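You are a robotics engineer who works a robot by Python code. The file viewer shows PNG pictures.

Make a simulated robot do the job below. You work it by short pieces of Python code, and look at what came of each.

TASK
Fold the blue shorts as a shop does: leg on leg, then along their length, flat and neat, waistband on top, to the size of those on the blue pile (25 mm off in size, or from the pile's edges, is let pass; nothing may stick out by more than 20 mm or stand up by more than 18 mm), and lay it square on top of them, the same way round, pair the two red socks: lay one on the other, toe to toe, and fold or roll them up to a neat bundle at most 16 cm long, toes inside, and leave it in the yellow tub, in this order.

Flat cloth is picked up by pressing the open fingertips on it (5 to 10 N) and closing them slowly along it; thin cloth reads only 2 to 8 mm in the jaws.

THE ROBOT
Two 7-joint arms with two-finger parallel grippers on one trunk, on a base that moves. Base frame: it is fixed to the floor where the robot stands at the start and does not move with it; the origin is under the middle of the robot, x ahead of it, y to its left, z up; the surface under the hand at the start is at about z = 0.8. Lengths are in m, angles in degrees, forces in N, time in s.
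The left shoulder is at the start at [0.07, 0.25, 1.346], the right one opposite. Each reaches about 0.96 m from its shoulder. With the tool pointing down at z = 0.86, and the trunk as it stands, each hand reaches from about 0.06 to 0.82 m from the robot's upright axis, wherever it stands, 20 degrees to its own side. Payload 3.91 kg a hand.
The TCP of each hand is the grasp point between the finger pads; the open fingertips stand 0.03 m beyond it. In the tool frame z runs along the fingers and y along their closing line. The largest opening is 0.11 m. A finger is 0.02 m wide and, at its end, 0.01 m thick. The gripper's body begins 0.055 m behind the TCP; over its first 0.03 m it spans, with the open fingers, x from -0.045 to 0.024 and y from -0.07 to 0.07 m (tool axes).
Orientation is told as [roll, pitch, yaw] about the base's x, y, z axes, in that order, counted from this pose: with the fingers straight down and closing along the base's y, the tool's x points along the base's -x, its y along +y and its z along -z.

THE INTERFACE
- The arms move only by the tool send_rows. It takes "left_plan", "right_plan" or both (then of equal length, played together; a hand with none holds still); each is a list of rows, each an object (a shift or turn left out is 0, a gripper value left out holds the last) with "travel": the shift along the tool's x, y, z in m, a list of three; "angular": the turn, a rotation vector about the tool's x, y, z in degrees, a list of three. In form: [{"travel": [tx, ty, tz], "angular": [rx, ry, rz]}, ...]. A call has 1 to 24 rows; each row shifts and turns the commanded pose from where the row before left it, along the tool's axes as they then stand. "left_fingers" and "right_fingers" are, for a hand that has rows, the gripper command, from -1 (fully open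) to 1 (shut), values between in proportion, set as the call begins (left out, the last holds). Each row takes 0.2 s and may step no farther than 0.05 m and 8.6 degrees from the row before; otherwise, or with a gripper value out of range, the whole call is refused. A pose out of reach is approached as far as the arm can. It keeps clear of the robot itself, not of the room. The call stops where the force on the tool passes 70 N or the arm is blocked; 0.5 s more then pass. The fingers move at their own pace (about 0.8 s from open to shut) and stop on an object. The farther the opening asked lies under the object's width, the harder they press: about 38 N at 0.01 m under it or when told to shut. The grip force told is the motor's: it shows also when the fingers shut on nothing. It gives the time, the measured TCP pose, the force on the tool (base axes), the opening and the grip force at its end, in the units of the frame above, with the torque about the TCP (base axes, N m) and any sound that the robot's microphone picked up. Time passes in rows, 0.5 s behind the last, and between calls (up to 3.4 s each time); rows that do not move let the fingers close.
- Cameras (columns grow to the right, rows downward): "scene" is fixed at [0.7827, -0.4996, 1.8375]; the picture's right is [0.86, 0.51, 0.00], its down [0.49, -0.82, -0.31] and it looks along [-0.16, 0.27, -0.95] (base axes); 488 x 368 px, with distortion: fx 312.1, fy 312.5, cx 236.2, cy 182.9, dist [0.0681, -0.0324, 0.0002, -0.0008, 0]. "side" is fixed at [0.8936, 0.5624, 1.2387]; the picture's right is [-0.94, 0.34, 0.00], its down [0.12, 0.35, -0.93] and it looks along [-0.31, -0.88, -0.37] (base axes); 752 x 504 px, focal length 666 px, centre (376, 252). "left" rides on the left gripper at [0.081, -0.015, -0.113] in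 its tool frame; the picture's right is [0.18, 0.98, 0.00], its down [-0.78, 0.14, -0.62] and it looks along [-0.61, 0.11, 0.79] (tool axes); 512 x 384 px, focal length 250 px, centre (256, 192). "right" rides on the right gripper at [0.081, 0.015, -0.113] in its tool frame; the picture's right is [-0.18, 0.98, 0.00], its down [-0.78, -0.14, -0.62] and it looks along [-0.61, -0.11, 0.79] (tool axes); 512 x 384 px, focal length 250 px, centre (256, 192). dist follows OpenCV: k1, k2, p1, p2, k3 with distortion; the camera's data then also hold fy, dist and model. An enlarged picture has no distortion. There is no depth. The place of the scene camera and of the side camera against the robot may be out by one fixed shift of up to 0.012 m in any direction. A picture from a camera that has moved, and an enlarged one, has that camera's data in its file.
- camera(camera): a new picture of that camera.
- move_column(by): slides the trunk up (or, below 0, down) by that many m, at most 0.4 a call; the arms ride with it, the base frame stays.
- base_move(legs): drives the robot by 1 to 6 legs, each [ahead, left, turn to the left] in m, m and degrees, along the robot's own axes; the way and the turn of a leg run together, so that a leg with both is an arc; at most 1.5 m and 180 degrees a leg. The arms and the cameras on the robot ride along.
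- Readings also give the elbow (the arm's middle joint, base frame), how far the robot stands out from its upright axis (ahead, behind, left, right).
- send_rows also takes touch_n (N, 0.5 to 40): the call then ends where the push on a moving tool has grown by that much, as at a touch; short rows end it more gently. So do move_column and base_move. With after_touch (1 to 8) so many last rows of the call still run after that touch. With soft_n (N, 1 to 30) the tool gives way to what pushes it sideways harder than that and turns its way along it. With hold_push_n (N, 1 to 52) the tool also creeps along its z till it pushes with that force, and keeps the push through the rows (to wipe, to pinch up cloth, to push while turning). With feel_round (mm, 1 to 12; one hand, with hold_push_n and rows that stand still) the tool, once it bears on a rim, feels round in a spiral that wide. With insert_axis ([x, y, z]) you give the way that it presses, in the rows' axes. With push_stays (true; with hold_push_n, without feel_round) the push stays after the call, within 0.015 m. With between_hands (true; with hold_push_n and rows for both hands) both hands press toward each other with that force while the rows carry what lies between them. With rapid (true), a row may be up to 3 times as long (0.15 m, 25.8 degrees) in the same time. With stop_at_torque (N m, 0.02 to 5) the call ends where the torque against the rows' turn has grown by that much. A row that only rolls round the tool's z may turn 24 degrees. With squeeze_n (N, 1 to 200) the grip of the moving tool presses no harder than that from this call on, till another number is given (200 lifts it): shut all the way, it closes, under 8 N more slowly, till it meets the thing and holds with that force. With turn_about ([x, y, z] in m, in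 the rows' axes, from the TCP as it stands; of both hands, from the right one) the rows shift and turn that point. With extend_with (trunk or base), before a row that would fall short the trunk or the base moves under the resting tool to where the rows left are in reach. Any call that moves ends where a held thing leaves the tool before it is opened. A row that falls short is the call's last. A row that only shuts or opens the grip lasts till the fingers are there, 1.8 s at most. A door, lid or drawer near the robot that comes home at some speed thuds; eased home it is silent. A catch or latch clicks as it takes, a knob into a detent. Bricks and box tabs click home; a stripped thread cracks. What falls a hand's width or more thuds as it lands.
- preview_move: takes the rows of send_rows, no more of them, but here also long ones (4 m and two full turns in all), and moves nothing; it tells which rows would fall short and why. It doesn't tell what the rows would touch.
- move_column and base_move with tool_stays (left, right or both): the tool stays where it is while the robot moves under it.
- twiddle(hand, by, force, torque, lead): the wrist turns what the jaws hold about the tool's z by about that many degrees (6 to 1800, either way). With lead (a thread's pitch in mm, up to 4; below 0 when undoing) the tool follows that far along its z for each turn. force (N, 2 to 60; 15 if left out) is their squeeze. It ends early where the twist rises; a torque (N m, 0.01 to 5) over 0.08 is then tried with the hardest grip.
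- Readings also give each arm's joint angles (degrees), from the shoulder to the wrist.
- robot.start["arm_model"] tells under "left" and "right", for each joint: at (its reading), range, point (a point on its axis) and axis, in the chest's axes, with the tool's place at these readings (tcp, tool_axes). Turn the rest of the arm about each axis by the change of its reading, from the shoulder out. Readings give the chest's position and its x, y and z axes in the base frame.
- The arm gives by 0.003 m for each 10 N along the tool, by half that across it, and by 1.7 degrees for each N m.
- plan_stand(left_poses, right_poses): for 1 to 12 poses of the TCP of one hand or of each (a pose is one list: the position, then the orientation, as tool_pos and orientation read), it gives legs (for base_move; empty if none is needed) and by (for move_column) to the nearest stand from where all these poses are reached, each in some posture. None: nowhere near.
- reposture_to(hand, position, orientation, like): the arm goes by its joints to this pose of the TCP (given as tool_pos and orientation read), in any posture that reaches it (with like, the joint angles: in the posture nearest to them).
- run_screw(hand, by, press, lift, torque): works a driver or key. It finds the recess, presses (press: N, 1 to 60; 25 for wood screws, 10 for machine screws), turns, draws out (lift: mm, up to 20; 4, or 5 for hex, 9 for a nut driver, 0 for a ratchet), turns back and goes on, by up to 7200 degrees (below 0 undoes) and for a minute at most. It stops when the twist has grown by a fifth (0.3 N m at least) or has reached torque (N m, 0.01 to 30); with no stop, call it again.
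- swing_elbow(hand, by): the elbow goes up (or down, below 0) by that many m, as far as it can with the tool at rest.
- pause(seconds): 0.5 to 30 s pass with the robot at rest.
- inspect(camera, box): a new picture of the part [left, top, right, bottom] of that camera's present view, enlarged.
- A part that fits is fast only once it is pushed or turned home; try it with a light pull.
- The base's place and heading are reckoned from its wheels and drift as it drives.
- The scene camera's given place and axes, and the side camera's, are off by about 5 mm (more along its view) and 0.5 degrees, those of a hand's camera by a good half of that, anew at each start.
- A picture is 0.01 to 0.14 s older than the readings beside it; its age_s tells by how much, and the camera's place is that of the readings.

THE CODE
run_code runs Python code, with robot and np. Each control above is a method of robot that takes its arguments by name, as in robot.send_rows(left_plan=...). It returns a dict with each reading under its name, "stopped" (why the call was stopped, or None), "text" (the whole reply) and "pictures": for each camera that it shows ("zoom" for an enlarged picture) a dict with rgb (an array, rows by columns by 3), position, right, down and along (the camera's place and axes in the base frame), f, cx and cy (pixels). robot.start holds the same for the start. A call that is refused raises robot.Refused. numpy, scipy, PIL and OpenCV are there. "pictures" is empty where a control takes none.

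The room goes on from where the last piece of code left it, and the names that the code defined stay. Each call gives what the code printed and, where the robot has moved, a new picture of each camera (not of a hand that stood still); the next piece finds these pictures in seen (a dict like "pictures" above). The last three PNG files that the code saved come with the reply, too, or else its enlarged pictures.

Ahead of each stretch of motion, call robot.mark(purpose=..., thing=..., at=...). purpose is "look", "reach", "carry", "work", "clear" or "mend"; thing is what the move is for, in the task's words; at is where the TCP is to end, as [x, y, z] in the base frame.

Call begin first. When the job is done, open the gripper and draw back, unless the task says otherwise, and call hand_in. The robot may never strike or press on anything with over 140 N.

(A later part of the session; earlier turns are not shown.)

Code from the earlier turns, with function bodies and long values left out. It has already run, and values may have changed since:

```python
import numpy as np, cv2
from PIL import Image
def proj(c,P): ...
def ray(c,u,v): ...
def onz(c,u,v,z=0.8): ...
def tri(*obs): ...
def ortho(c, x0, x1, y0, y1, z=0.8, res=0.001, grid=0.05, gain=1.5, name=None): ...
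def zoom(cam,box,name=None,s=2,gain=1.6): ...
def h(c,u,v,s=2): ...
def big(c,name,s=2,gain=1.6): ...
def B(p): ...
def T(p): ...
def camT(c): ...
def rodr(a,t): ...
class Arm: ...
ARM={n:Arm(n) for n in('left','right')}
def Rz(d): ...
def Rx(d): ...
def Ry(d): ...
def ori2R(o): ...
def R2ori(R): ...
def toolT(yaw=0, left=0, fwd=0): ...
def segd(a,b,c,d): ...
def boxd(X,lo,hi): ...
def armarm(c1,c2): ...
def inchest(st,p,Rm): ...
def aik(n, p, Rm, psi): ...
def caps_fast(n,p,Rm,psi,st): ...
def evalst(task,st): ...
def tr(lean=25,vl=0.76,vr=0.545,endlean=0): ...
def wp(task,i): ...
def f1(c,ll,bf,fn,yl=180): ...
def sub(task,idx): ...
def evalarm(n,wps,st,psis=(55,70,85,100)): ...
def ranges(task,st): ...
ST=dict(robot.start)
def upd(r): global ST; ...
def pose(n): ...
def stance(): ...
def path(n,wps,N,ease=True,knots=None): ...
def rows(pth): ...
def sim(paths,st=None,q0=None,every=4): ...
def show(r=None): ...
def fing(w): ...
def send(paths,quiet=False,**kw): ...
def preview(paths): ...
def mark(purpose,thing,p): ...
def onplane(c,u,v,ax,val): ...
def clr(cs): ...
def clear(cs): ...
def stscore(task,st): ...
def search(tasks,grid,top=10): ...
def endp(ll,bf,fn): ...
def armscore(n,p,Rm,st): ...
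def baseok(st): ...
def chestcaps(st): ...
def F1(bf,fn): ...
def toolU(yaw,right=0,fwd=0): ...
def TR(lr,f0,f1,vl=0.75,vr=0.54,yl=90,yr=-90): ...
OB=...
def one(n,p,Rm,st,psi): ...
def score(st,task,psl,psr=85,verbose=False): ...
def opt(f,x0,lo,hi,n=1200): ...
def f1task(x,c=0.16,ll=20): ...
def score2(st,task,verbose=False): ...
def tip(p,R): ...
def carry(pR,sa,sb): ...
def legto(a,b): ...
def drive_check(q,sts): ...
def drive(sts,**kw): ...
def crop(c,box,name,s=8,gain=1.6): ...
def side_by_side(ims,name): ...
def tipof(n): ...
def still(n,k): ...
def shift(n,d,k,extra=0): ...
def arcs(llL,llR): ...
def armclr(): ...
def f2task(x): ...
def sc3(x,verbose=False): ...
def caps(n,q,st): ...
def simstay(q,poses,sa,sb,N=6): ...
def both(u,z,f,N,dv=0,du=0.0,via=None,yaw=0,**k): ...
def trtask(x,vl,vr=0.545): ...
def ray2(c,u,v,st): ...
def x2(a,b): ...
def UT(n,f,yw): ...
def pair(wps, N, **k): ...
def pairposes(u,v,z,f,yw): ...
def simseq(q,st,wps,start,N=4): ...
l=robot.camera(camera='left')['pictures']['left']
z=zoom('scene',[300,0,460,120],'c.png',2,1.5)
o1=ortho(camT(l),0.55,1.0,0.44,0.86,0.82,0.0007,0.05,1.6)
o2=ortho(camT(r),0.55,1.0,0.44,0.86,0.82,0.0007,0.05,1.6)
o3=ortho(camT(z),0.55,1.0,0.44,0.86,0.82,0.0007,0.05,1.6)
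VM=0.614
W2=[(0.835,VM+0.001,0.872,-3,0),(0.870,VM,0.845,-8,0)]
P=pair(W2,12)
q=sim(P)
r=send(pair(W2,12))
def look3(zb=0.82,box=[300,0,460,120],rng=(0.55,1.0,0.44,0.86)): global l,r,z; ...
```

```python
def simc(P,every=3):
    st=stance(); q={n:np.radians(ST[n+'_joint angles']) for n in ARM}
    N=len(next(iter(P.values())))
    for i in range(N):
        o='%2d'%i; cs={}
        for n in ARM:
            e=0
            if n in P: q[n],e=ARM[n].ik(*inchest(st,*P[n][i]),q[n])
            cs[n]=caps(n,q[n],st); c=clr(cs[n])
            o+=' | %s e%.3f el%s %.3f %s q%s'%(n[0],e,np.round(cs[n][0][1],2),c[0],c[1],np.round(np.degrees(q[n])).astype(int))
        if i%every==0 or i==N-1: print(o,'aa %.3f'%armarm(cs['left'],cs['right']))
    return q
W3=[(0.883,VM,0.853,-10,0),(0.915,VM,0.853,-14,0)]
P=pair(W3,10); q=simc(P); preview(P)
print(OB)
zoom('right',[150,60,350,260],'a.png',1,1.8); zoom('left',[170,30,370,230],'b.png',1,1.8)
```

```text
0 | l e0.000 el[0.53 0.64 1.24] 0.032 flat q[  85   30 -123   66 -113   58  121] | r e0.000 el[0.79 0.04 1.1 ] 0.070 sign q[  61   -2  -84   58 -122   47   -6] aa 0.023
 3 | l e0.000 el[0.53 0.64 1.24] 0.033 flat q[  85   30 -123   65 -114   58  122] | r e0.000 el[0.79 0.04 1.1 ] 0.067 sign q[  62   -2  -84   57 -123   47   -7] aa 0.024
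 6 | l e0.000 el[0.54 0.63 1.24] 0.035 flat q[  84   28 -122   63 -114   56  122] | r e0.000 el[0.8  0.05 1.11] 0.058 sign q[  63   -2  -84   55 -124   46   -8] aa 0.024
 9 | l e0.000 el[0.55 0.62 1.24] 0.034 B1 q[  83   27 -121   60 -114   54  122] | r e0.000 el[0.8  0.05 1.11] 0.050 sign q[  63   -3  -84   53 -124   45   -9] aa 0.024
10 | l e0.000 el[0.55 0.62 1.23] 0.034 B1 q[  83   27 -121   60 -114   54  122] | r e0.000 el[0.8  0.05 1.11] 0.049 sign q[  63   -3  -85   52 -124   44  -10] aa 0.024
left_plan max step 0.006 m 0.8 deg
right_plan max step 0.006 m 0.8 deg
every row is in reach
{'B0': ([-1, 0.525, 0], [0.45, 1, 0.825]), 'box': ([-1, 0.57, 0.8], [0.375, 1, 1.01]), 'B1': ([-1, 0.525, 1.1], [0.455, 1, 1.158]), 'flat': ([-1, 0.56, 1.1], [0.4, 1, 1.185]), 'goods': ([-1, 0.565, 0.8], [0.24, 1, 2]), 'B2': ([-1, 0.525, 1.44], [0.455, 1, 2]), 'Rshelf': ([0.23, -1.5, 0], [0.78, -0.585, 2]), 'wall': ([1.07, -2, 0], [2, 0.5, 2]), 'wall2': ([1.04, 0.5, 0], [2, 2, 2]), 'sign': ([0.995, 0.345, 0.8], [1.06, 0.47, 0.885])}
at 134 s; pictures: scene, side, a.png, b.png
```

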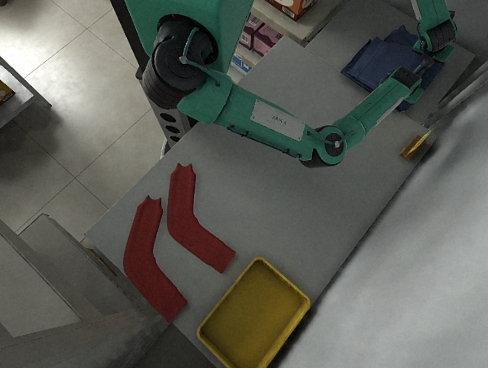

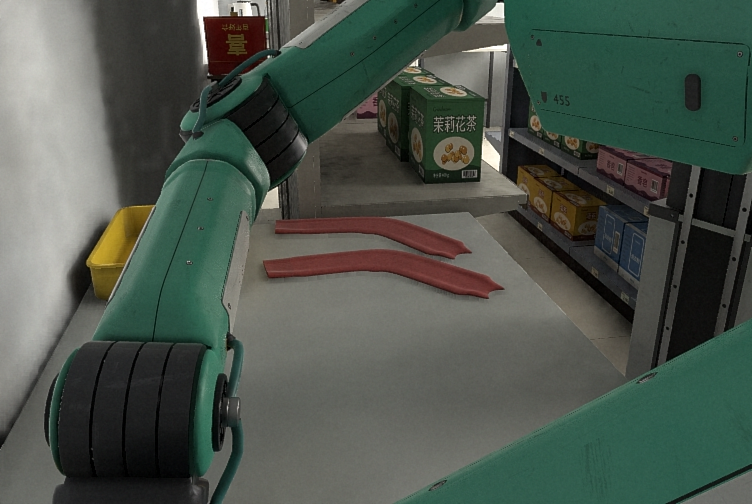

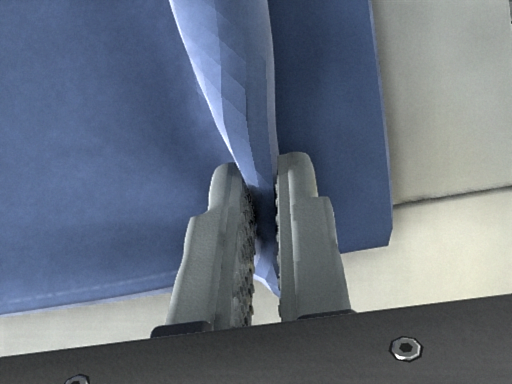

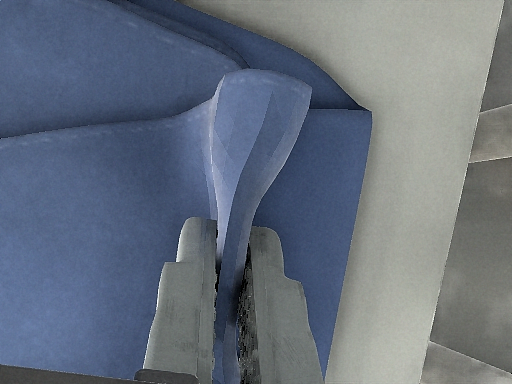

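```python
mark('work','blue shorts',[0.905,VM,0.88])
send(pair([(0.882,VM,0.854,-9,0)],4,ease=False),left_fingers=fing(0.038),right_fingers=fing(0.038),squeeze_n=200)
send(pair([(0.912,VM,0.854,-14,0)],6))
print(tipof('left'),tipof('right')); armclr()
look3()
big(l,'a.png',2,1.6); big(r,'b.png',2,1.6)
```

```text
t 135.5 stance [ 0.326  0.07  23.6    1.287]
left [0.8752 0.6922 0.8777] ori [ 10.5  27.5 -85.1] F [-0.1, 0.4, -0.4] w 0.0378 g 0.1 elbow [0.534 0.635 1.248] [85.3, 30.2, -122.5, 66.0, -113.6, 58.0, 121.8]
right [0.884  0.5047 0.8773] ori [ 11.1  32.2 -83.8] F [0.4, -0.2, 0.5] w 0.0381 g 0.2 elbow [0.797 0.039 1.105] [62.5, -2.2, -84.0, 57.4, -123.1, 47.3, -6.5]
t 137.1 stance [ 0.326  0.07  23.6    1.288]
left [0.9013 0.693  0.8799] ori [ 15.7  27.2 -82.6] F [-0.1, 0.3, 0.1] w 0.0378 g 0.0 elbow [0.544 0.626 1.244] [84.7, 28.2, -122.4, 62.6, -115.0, 54.2, 124.0]
right [0.91   0.5056 0.8782] ori [ 16.2  32.1 -81.4] F [-0.1, 0.0, 0.9] w 0.0381 g 0.3 elbow [0.797 0.042 1.11 ] [63.3, -2.6, -84.7, 54.4, -125.4, 45.0, -7.6]
[0.9076 0.7072 0.8542] [0.916  0.522  0.8538]
left (np.float64(0.038844103084620135), 'flat')
right (np.float64(0.057117551644103565), 'sign')
at 137 s; pictures: scene, right, left, side, c.png, a.png, b.png
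```

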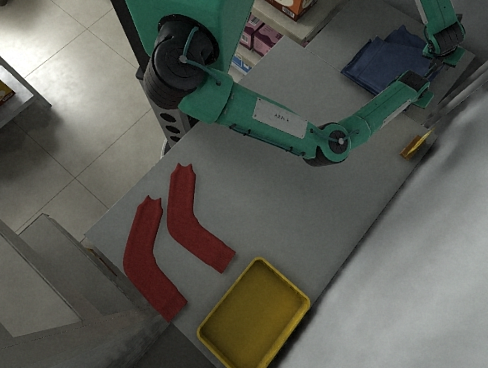

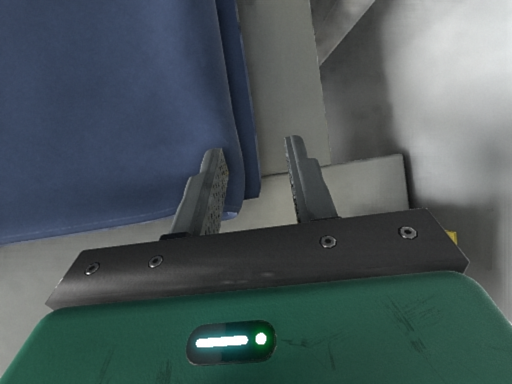

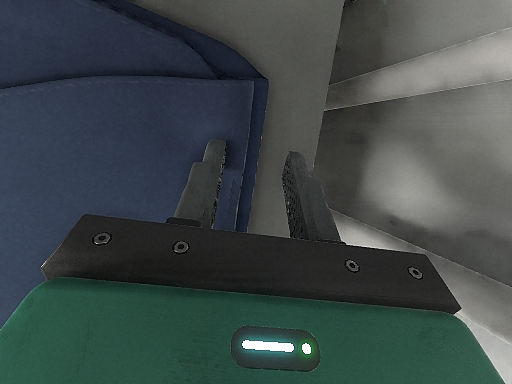

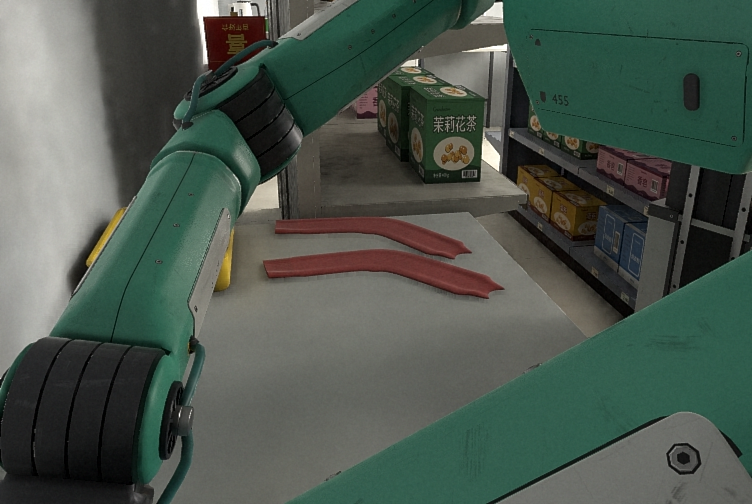

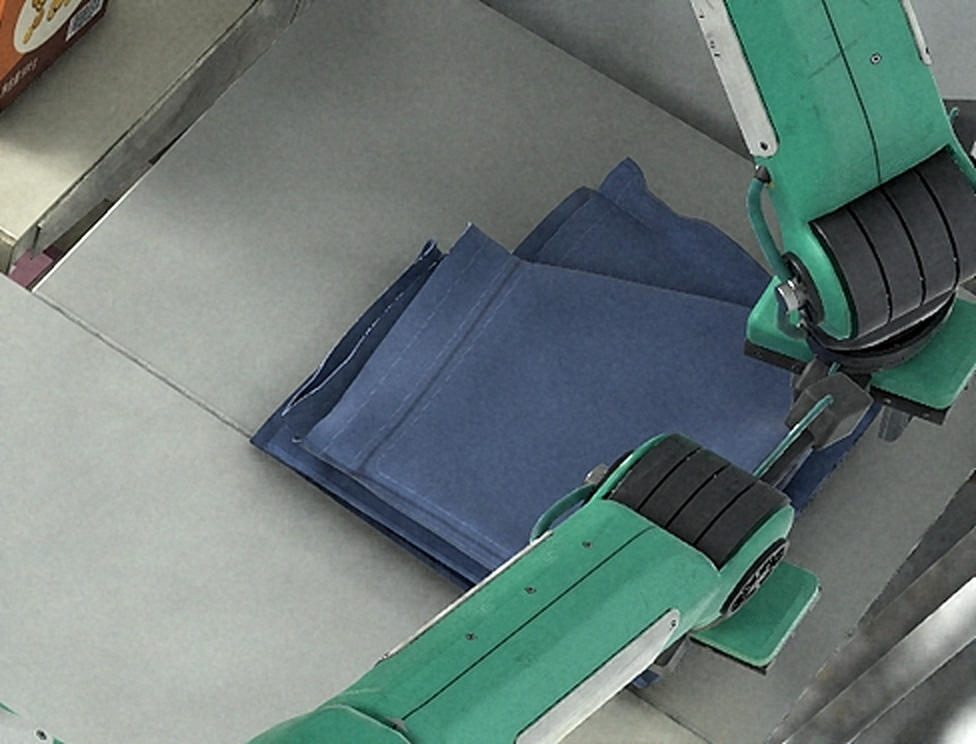

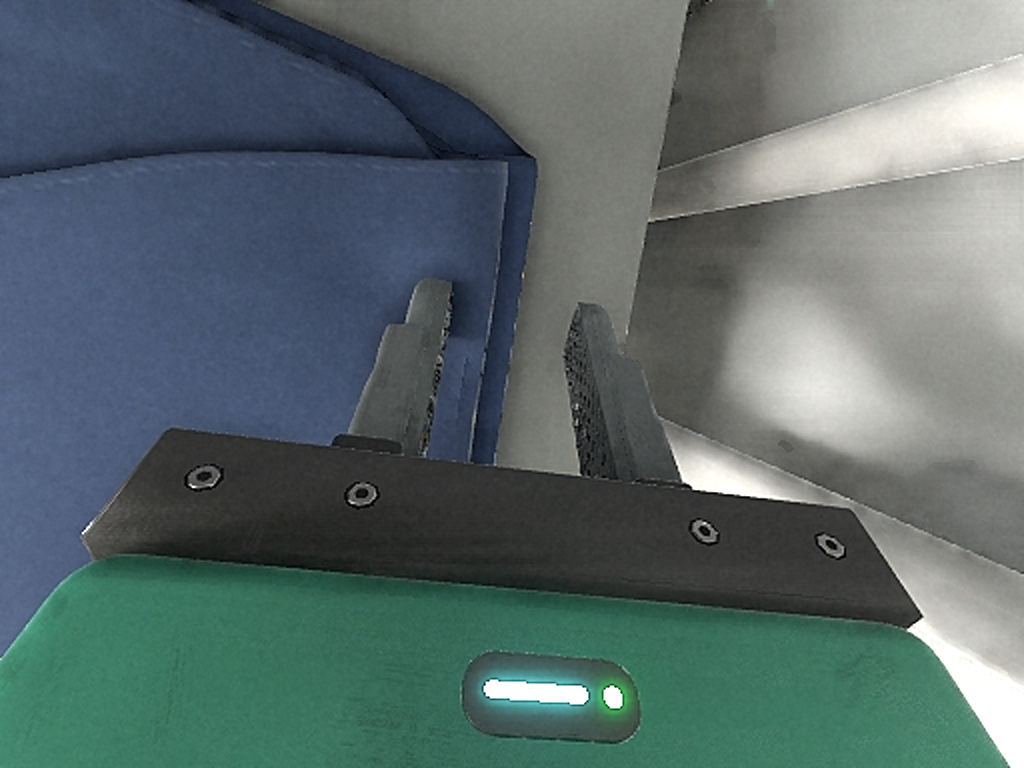

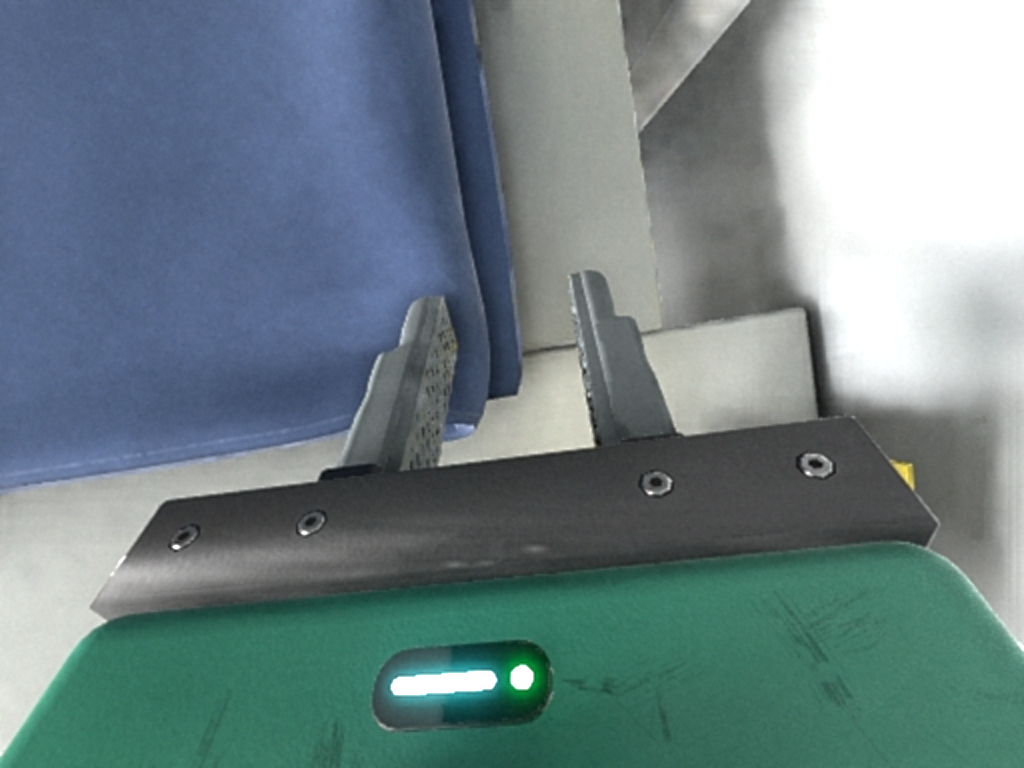

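```python
mark('work','blue shorts',[0.908,0.60,0.87])
r=send({n:shift(n,[0.002,0,-0.003],2,6) for n in ARM},hold_push_n=7)
print(tipof('left'),tipof('right'), ST.get('left_mean force'),ST.get('right_mean force'))
look3()
big(l,'a.png',2,1.6); big(r,'b.png',2,1.6)
```

```text
t 139.2 stance [ 0.325  0.069 23.6    1.288]
left [0.9053 0.6954 0.8719] ori [ 15.5  27.2 -82.5] F [-1.9, -1.6, 5.4] w 0.0378 g 0.0 elbow [0.549 0.62  1.235] [83.3, 27.0, -121.9, 59.4, -114.1, 53.4, 122.4]
right [0.9135 0.5089 0.8716] ori [ 16.   32.2 -81.5] F [-0.8, -1.6, 6.2] w 0.0381 g 0.0 elbow [0.792 0.051 1.109] [62.9, -3.9, -84.4, 51.1, -124.0, 43.8, -9.9]
[0.9116 0.7096 0.8462] [0.9194 0.5253 0.8472] [-1.21, -1.6, 4.77] [-0.64, -0.63, 4.04]
at 139 s; pictures: scene, right, left, side, c.png, a.png, b.png
```

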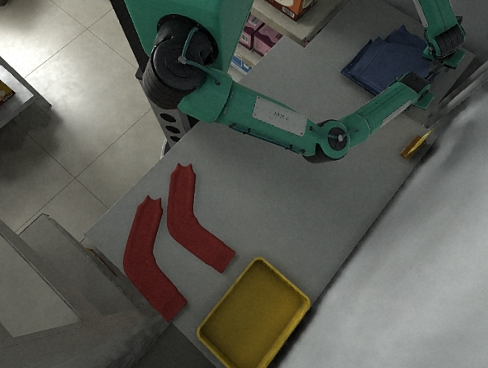

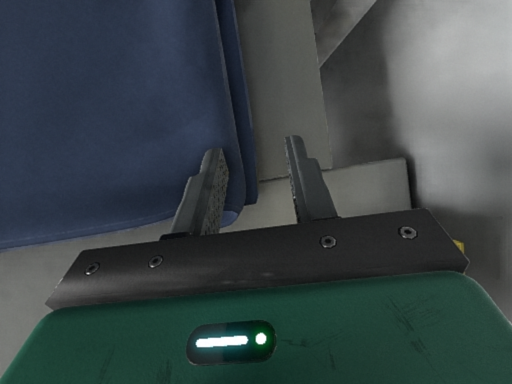

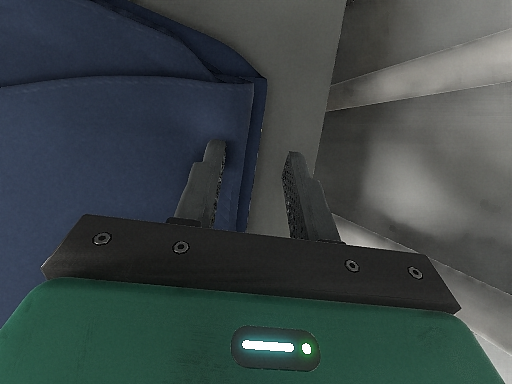

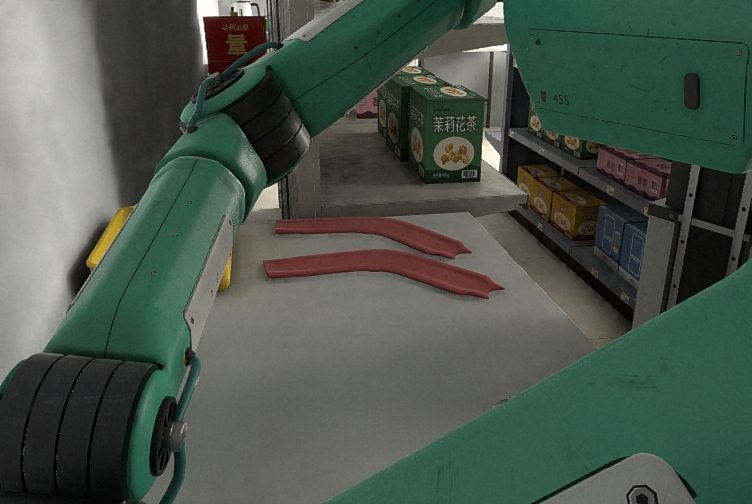

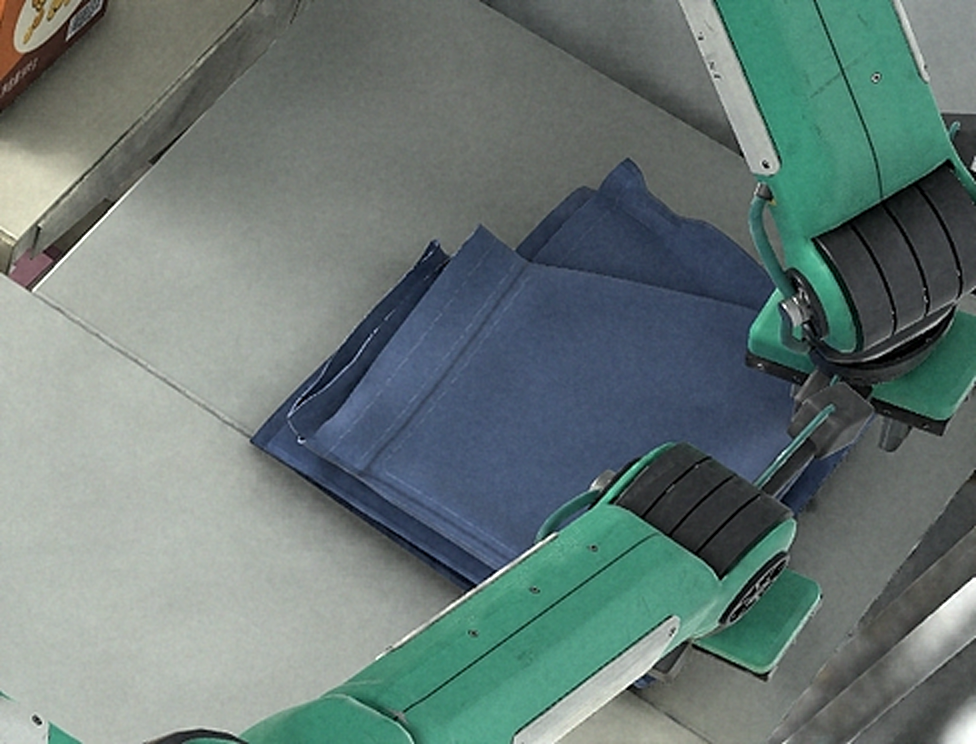

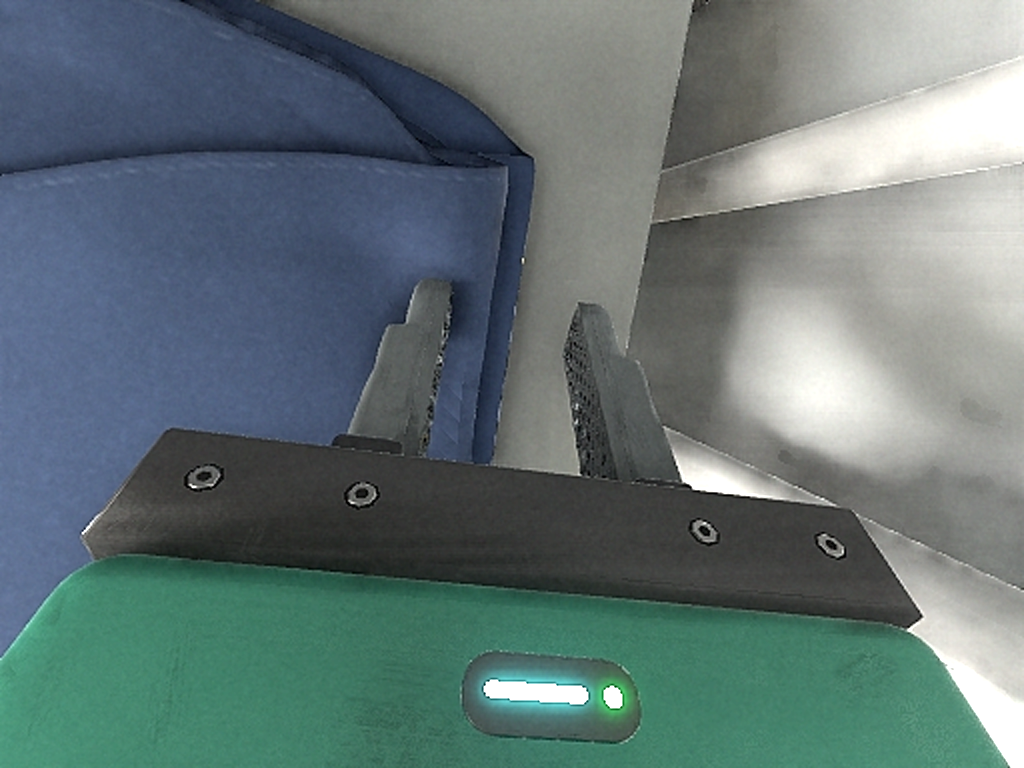

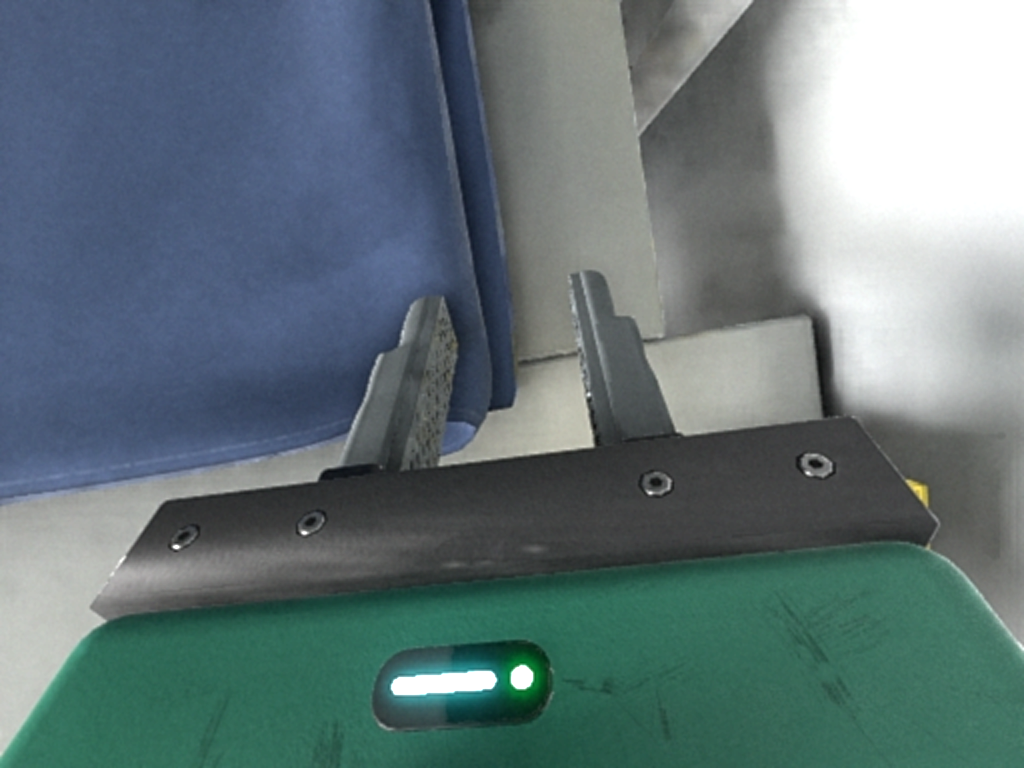

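```python
W4=[(0.905,VM-0.003,0.875,-12,0),(0.80,VM-0.005,0.95,3,0)]
P=pair(W4,12); q=simc(P); preview(P)
l0,r0,z0=l,r,z
```

```text
0 | l e0.000 el[0.55 0.62 1.23] 0.032 B1 q[  83   26 -122   58 -114   53  122] | r e0.000 el[0.79 0.05 1.11] 0.043 sign q[  63   -4  -84   50 -123   43  -11] aa 0.023
 3 | l e0.000 el[0.54 0.63 1.25] 0.043 flat q[  86   28 -122   64 -113   57  121] | r e0.000 el[0.8  0.04 1.12] 0.071 sign q[  64   -1  -84   57 -123   48   -8] aa 0.024
 6 | l e0.000 el[0.53 0.64 1.28] 0.051 flat q[  90   31 -123   70 -109   64  118] | r e0.000 el[0.81 0.03 1.13] 0.095 wall2 q[  66    0  -81   63 -119   53   -5] aa 0.024
 9 | l e0.000 el[0.51 0.66 1.3 ] 0.059 flat q[  95   35 -124   77 -107   70  116] | r e0.000 el[0.82 0.03 1.13] 0.126 wall2 q[  66    1  -80   69 -116   57   -1] aa 0.023
12 | l e0.000 el[0.49 0.67 1.32] 0.051 B2 q[  97   38 -125   82 -106   74  116] | r e0.000 el[0.82 0.03 1.13] 0.156 wall2 q[  66    1  -79   73 -115   59    4] aa 0.023
left_plan max step 0.017 m 1.8 deg
right_plan max step 0.017 m 1.8 deg
every row is in reach
at 139 s; pictures: scene, side
```

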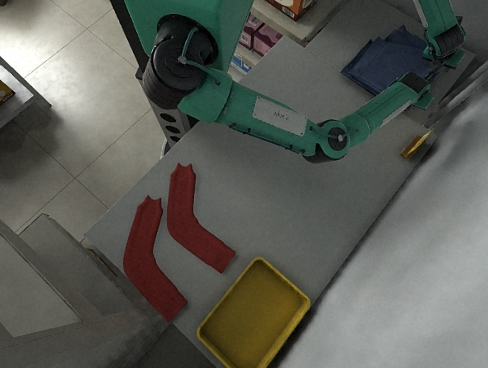

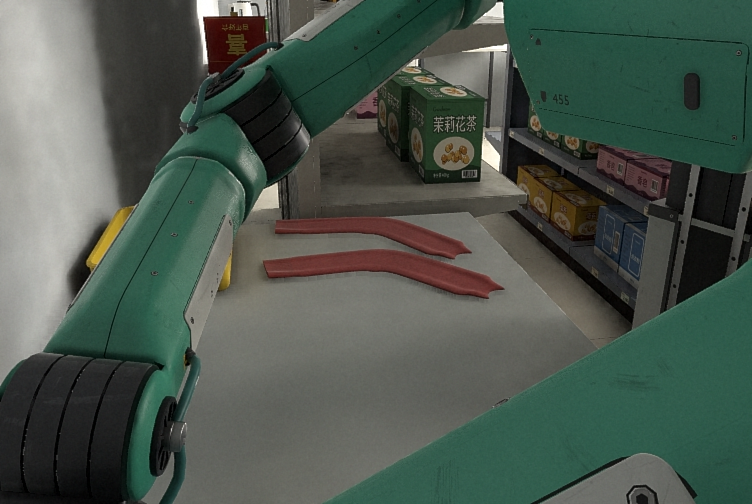

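```python
mark('clear','blue shorts',[0.80,0.60,0.975])
r=send(pair(W4,10))
print(tipof('left'),tipof('right')); armclr()
look3(0.835)
big(l,'a.png',2,1.6); big(r,'b.png',2,1.6)
```

```text
t 141.7 stance [ 0.326  0.07  23.6    1.288]
left [0.7969 0.6894 0.9737] ori [ -3.3  27.9 -91.9] F [0.3, 0.3, -0.1] w 0.0378 g 0.1 elbow [0.483 0.671 1.32 ] [97.7, 39.2, -124.8, 83.8, -106.9, 74.1, 116.2]
right [0.8049 0.5005 0.9732] ori [ -3.1  32.8 -92. ] F [0.3, -0.2, 0.1] w 0.0381 g 0.1 elbow [0.817 0.023 1.128] [65.9, 1.0, -79.5, 74.4, -116.3, 59.4, 5.3]
[0.7956 0.7035 0.9472] [0.8038 0.5168 0.948 ]
left (np.float64(0.047489011929247094), 'B2')
right (np.float64(0.15931428927553562), 'wall2')
at 142 s; pictures: scene, right, left, side, c.png, a.png, b.png
```

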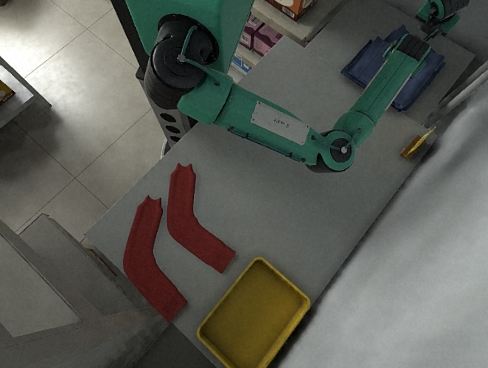

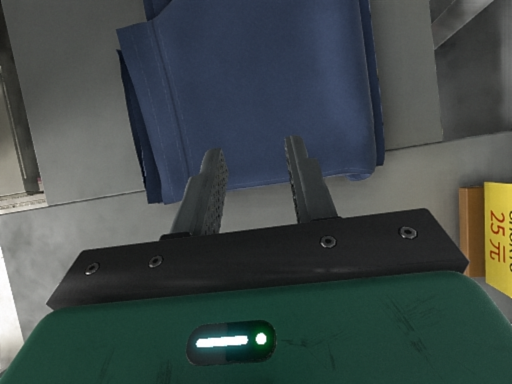

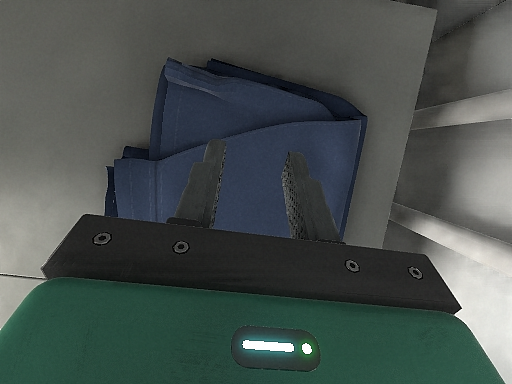

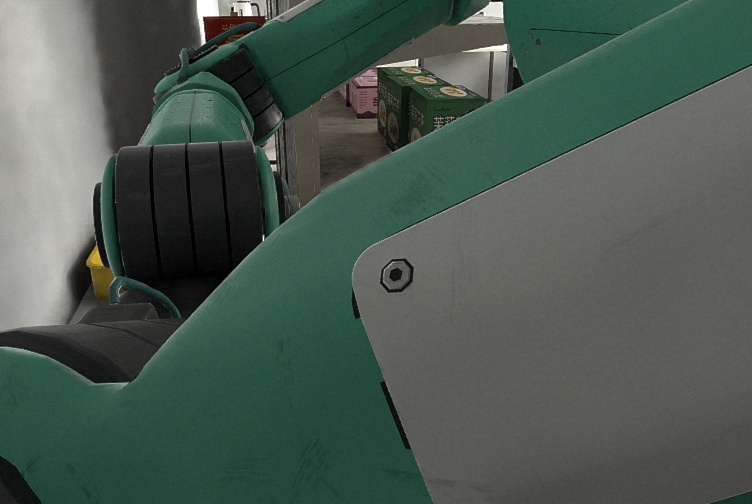

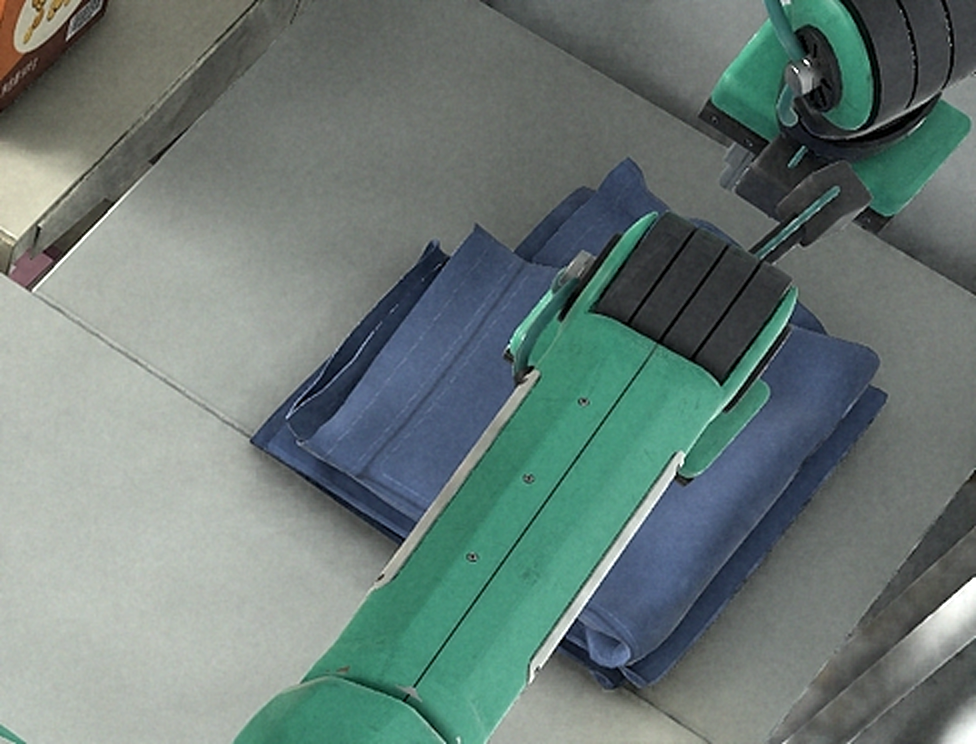

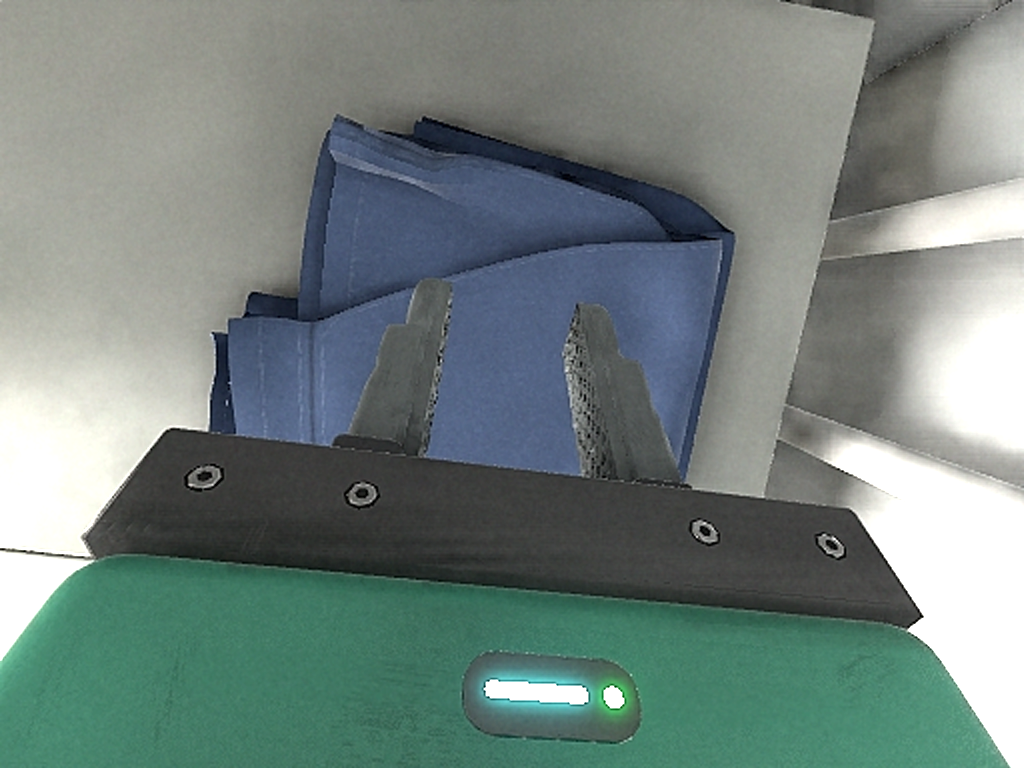

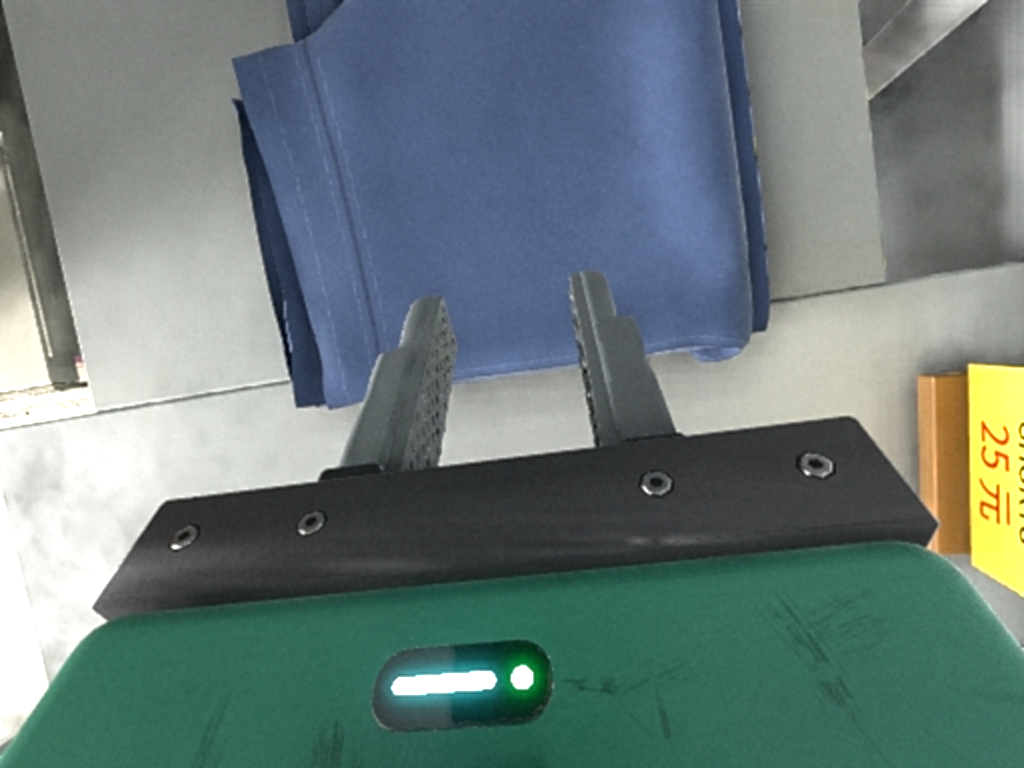

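```python
zl=zoom('left',[90,40,260,220],'a.png',2,1.8)
zr=zoom('right',[100,0,260,215],'b.png',2,1.8)
zs=zoom('scene',[336,18,416,82],'c.png',2,1.8)
print(zl['rgb'].shape,zr['rgb'].shape,zs['rgb'].shape)
```

```text
(384, 512, 3) (384, 512, 3) (372, 488, 3)
at 142 s; pictures: a.png, b.png, c.png
```

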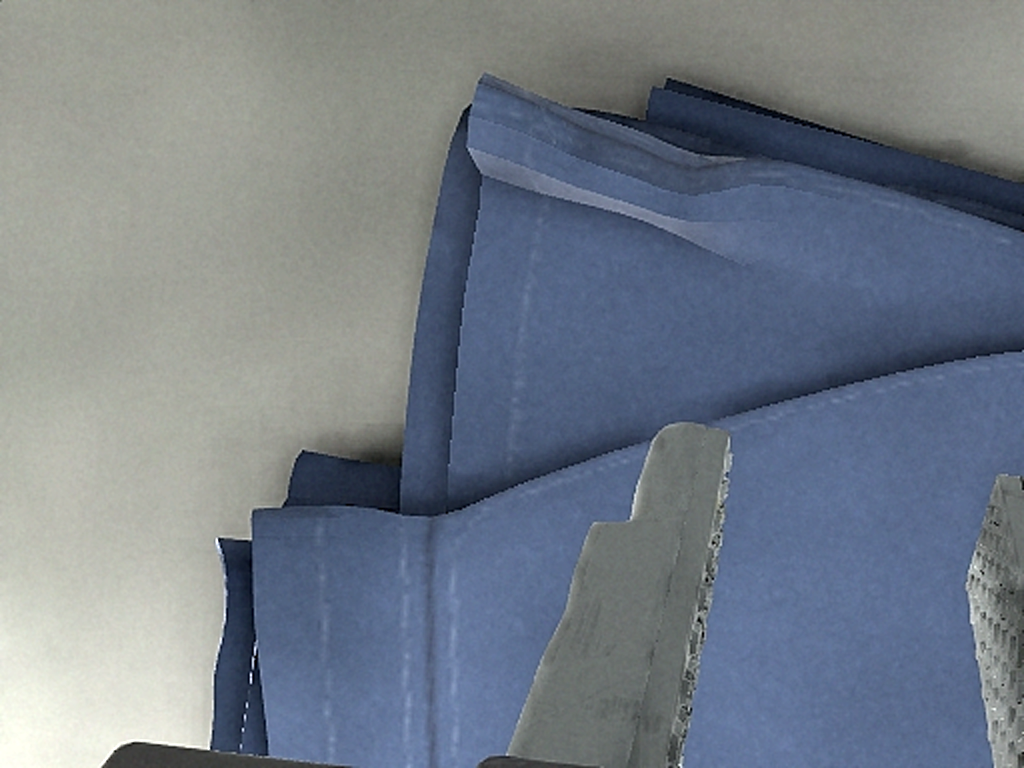

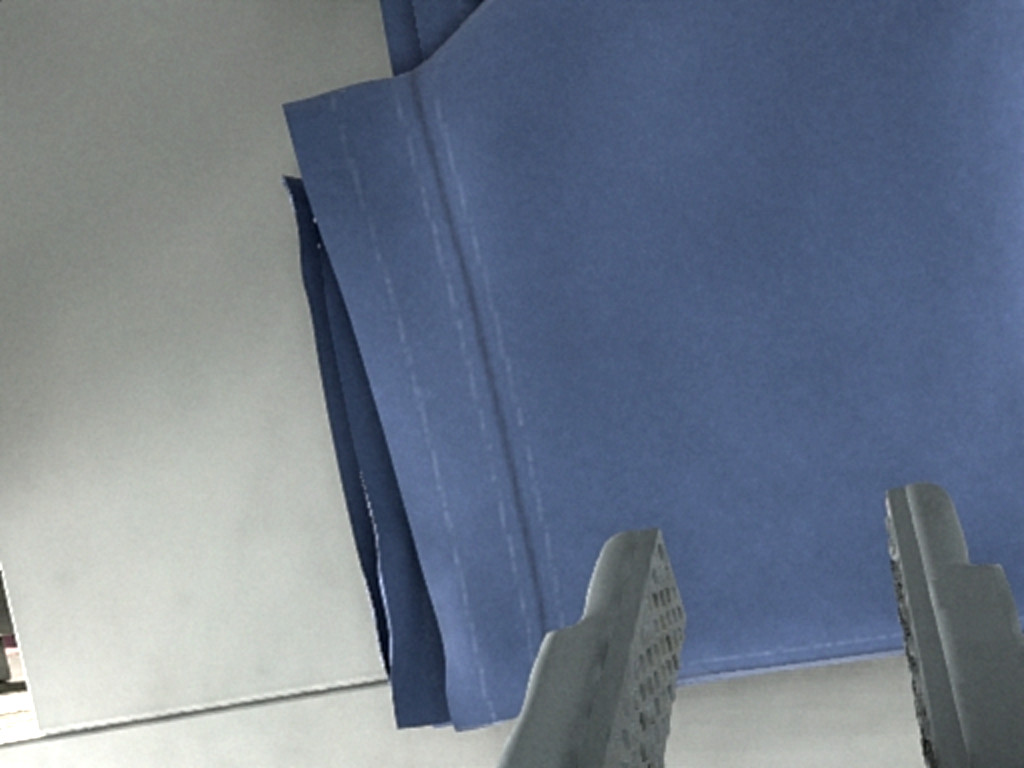

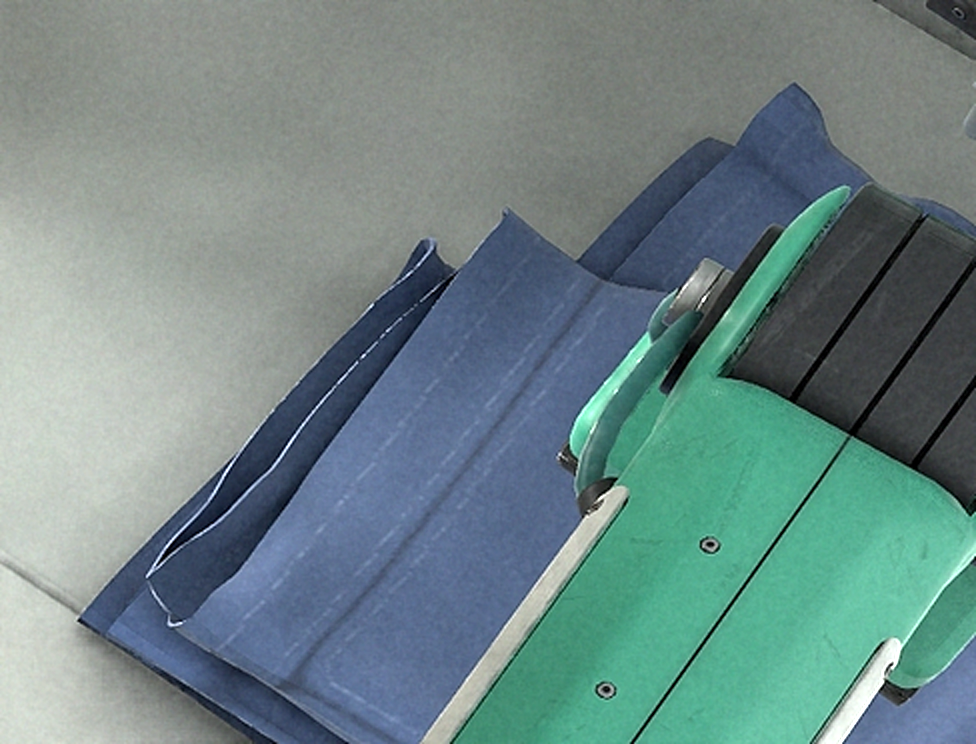

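```python
L,R_,S=camT(zl),camT(zr),camT(zs); Lf,Rf,Sf=camT(l),camT(r),camT(z)
def T3(nm,*o):
    p,e=tri(*o); print(nm,np.round(p,4),np.round(e,4)); return p
T3('waist top corner LR',h(L,253,509),h(R_,283,104))
T3('waist low corner LR',h(L,217,538),h(R_,283,176))
T3('waist top corner LS',h(L,253,509),h(S,505,208))
T3('waist low corner LS',h(L,217,538),h(S,428,240))
T3('hem top LS',h(L,484,73),h(S,795,82))
T3('hem low LS',h(L,470,104),h(S,712,139))
T3('hem crease LS',h(L,480,175),h(S,735,147))
T3('pile far-left LS',h(Lf,735,233),h(Sf,886,397))
T3('fold left LS',h(Lf,722,240),h(Sf,876,352))
T3('pile near-right RS',h(R_,397,728),h(S,79,620))
T3('pile near-right top RS',h(R_,397,728),h(S,108,634))
T3('waist right RS',h(R_,455,730),h(S,175,625))
T3('pile far right RS',h(Rf,767,329),h(Sf,643,687))
T3('fold right RS',h(Rf,745,345),h(Sf,632,652))
print(Lf['position'],Rf['position'],Sf['position'])
o=[ortho(c,0.60,0.96,0.45,0.85,0.835,0.0006,0.05,1.7) for c in (Lf,Rf)]
side_by_side(o,'a.png')
```

```text
waist top corner LR [0.6614 0.6774 0.8541] [0.003 0.003]
waist low corner LR [0.646  0.6671 0.8384] [0.0037 0.0037]
waist top corner LS [0.6701 0.6779 0.8691] [0.004 0.004]
waist low corner LS [0.6545 0.6678 0.8529] [0.0044 0.0044]
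hem top LS [0.7155 0.7718 0.8794] [0.0046 0.0046]
hem low LS [0.7016 0.7745 0.8442] [0.005 0.005]
hem crease LS [0.7115 0.756  0.8622] [0.0053 0.0053]
pile far-left LS [0.9248 0.7663 0.8256] [0.0089 0.0089]
fold left LS [0.9026 0.7548 0.8596] [0.0076 0.0076]
pile near-right RS [0.65   0.4875 0.8302] [0.0023 0.0023]
pile near-right top RS [0.6582 0.4866 0.8367] [0.006 0.006]
waist right RS [0.6803 0.4864 0.8513] [0.0002 0.0002]
pile far right RS [0.9225 0.4937 0.8286] [0.0027 0.0027]
fold right RS [0.9038 0.4887 0.8531] [0.0029 0.0029]
[0.7885 0.7077 1.1112] [0.8259 0.5065 1.1097] [ 0.8563 -0.3591  1.8375]
at 142 s; pictures: a.png
```

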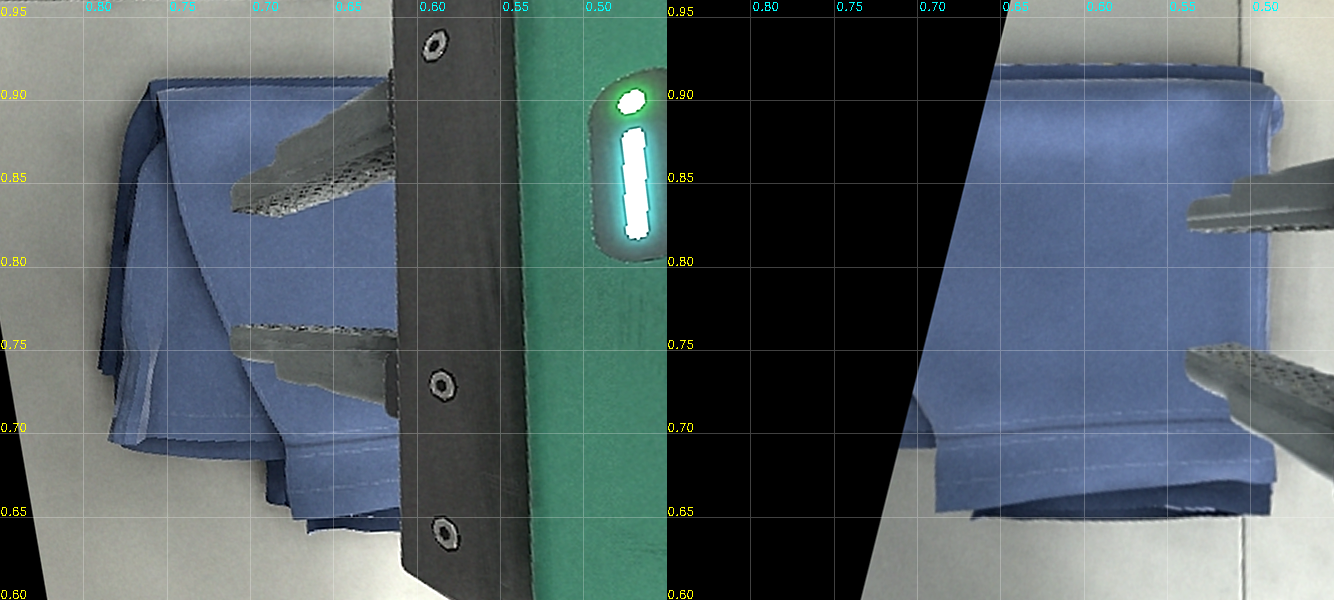

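```python
def viaS(p): 
    uv=proj(Sf,np.array(p)); return (Sf,uv[0],uv[1])
T3('pile waist-left',h(L,303,452),viaS([0.660,0.699,0.818]))
T3('pile hem upper',h(L,651,89),viaS([0.733,0.802,0.818]))
T3('pile hem lower',h(L,667,80),viaS([0.733,0.802,0.818]))
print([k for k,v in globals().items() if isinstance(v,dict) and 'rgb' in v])
z1=zoom('scene',[380,80,420,115],'a.png',2,2.0)
z2=zoom('scene',[335,58,375,92],'b.png',2,2.0)
z3=zoom('scene',[420,42,455,78],'c.png',2,2.0)
```

```text
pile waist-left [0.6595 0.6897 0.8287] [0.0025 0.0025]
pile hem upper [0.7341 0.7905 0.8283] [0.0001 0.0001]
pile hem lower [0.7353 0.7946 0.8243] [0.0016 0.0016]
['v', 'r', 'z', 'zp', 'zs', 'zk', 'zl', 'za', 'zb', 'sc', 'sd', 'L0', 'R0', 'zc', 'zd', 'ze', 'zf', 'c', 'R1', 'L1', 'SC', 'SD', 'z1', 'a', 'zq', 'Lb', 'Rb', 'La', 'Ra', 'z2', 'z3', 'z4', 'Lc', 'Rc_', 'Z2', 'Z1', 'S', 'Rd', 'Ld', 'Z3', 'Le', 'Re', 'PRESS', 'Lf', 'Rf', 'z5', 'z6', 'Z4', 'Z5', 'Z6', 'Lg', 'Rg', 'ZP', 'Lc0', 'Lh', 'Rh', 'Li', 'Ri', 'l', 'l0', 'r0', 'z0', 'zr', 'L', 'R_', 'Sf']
at 142 s; pictures: a.png, b.png, c.png
```

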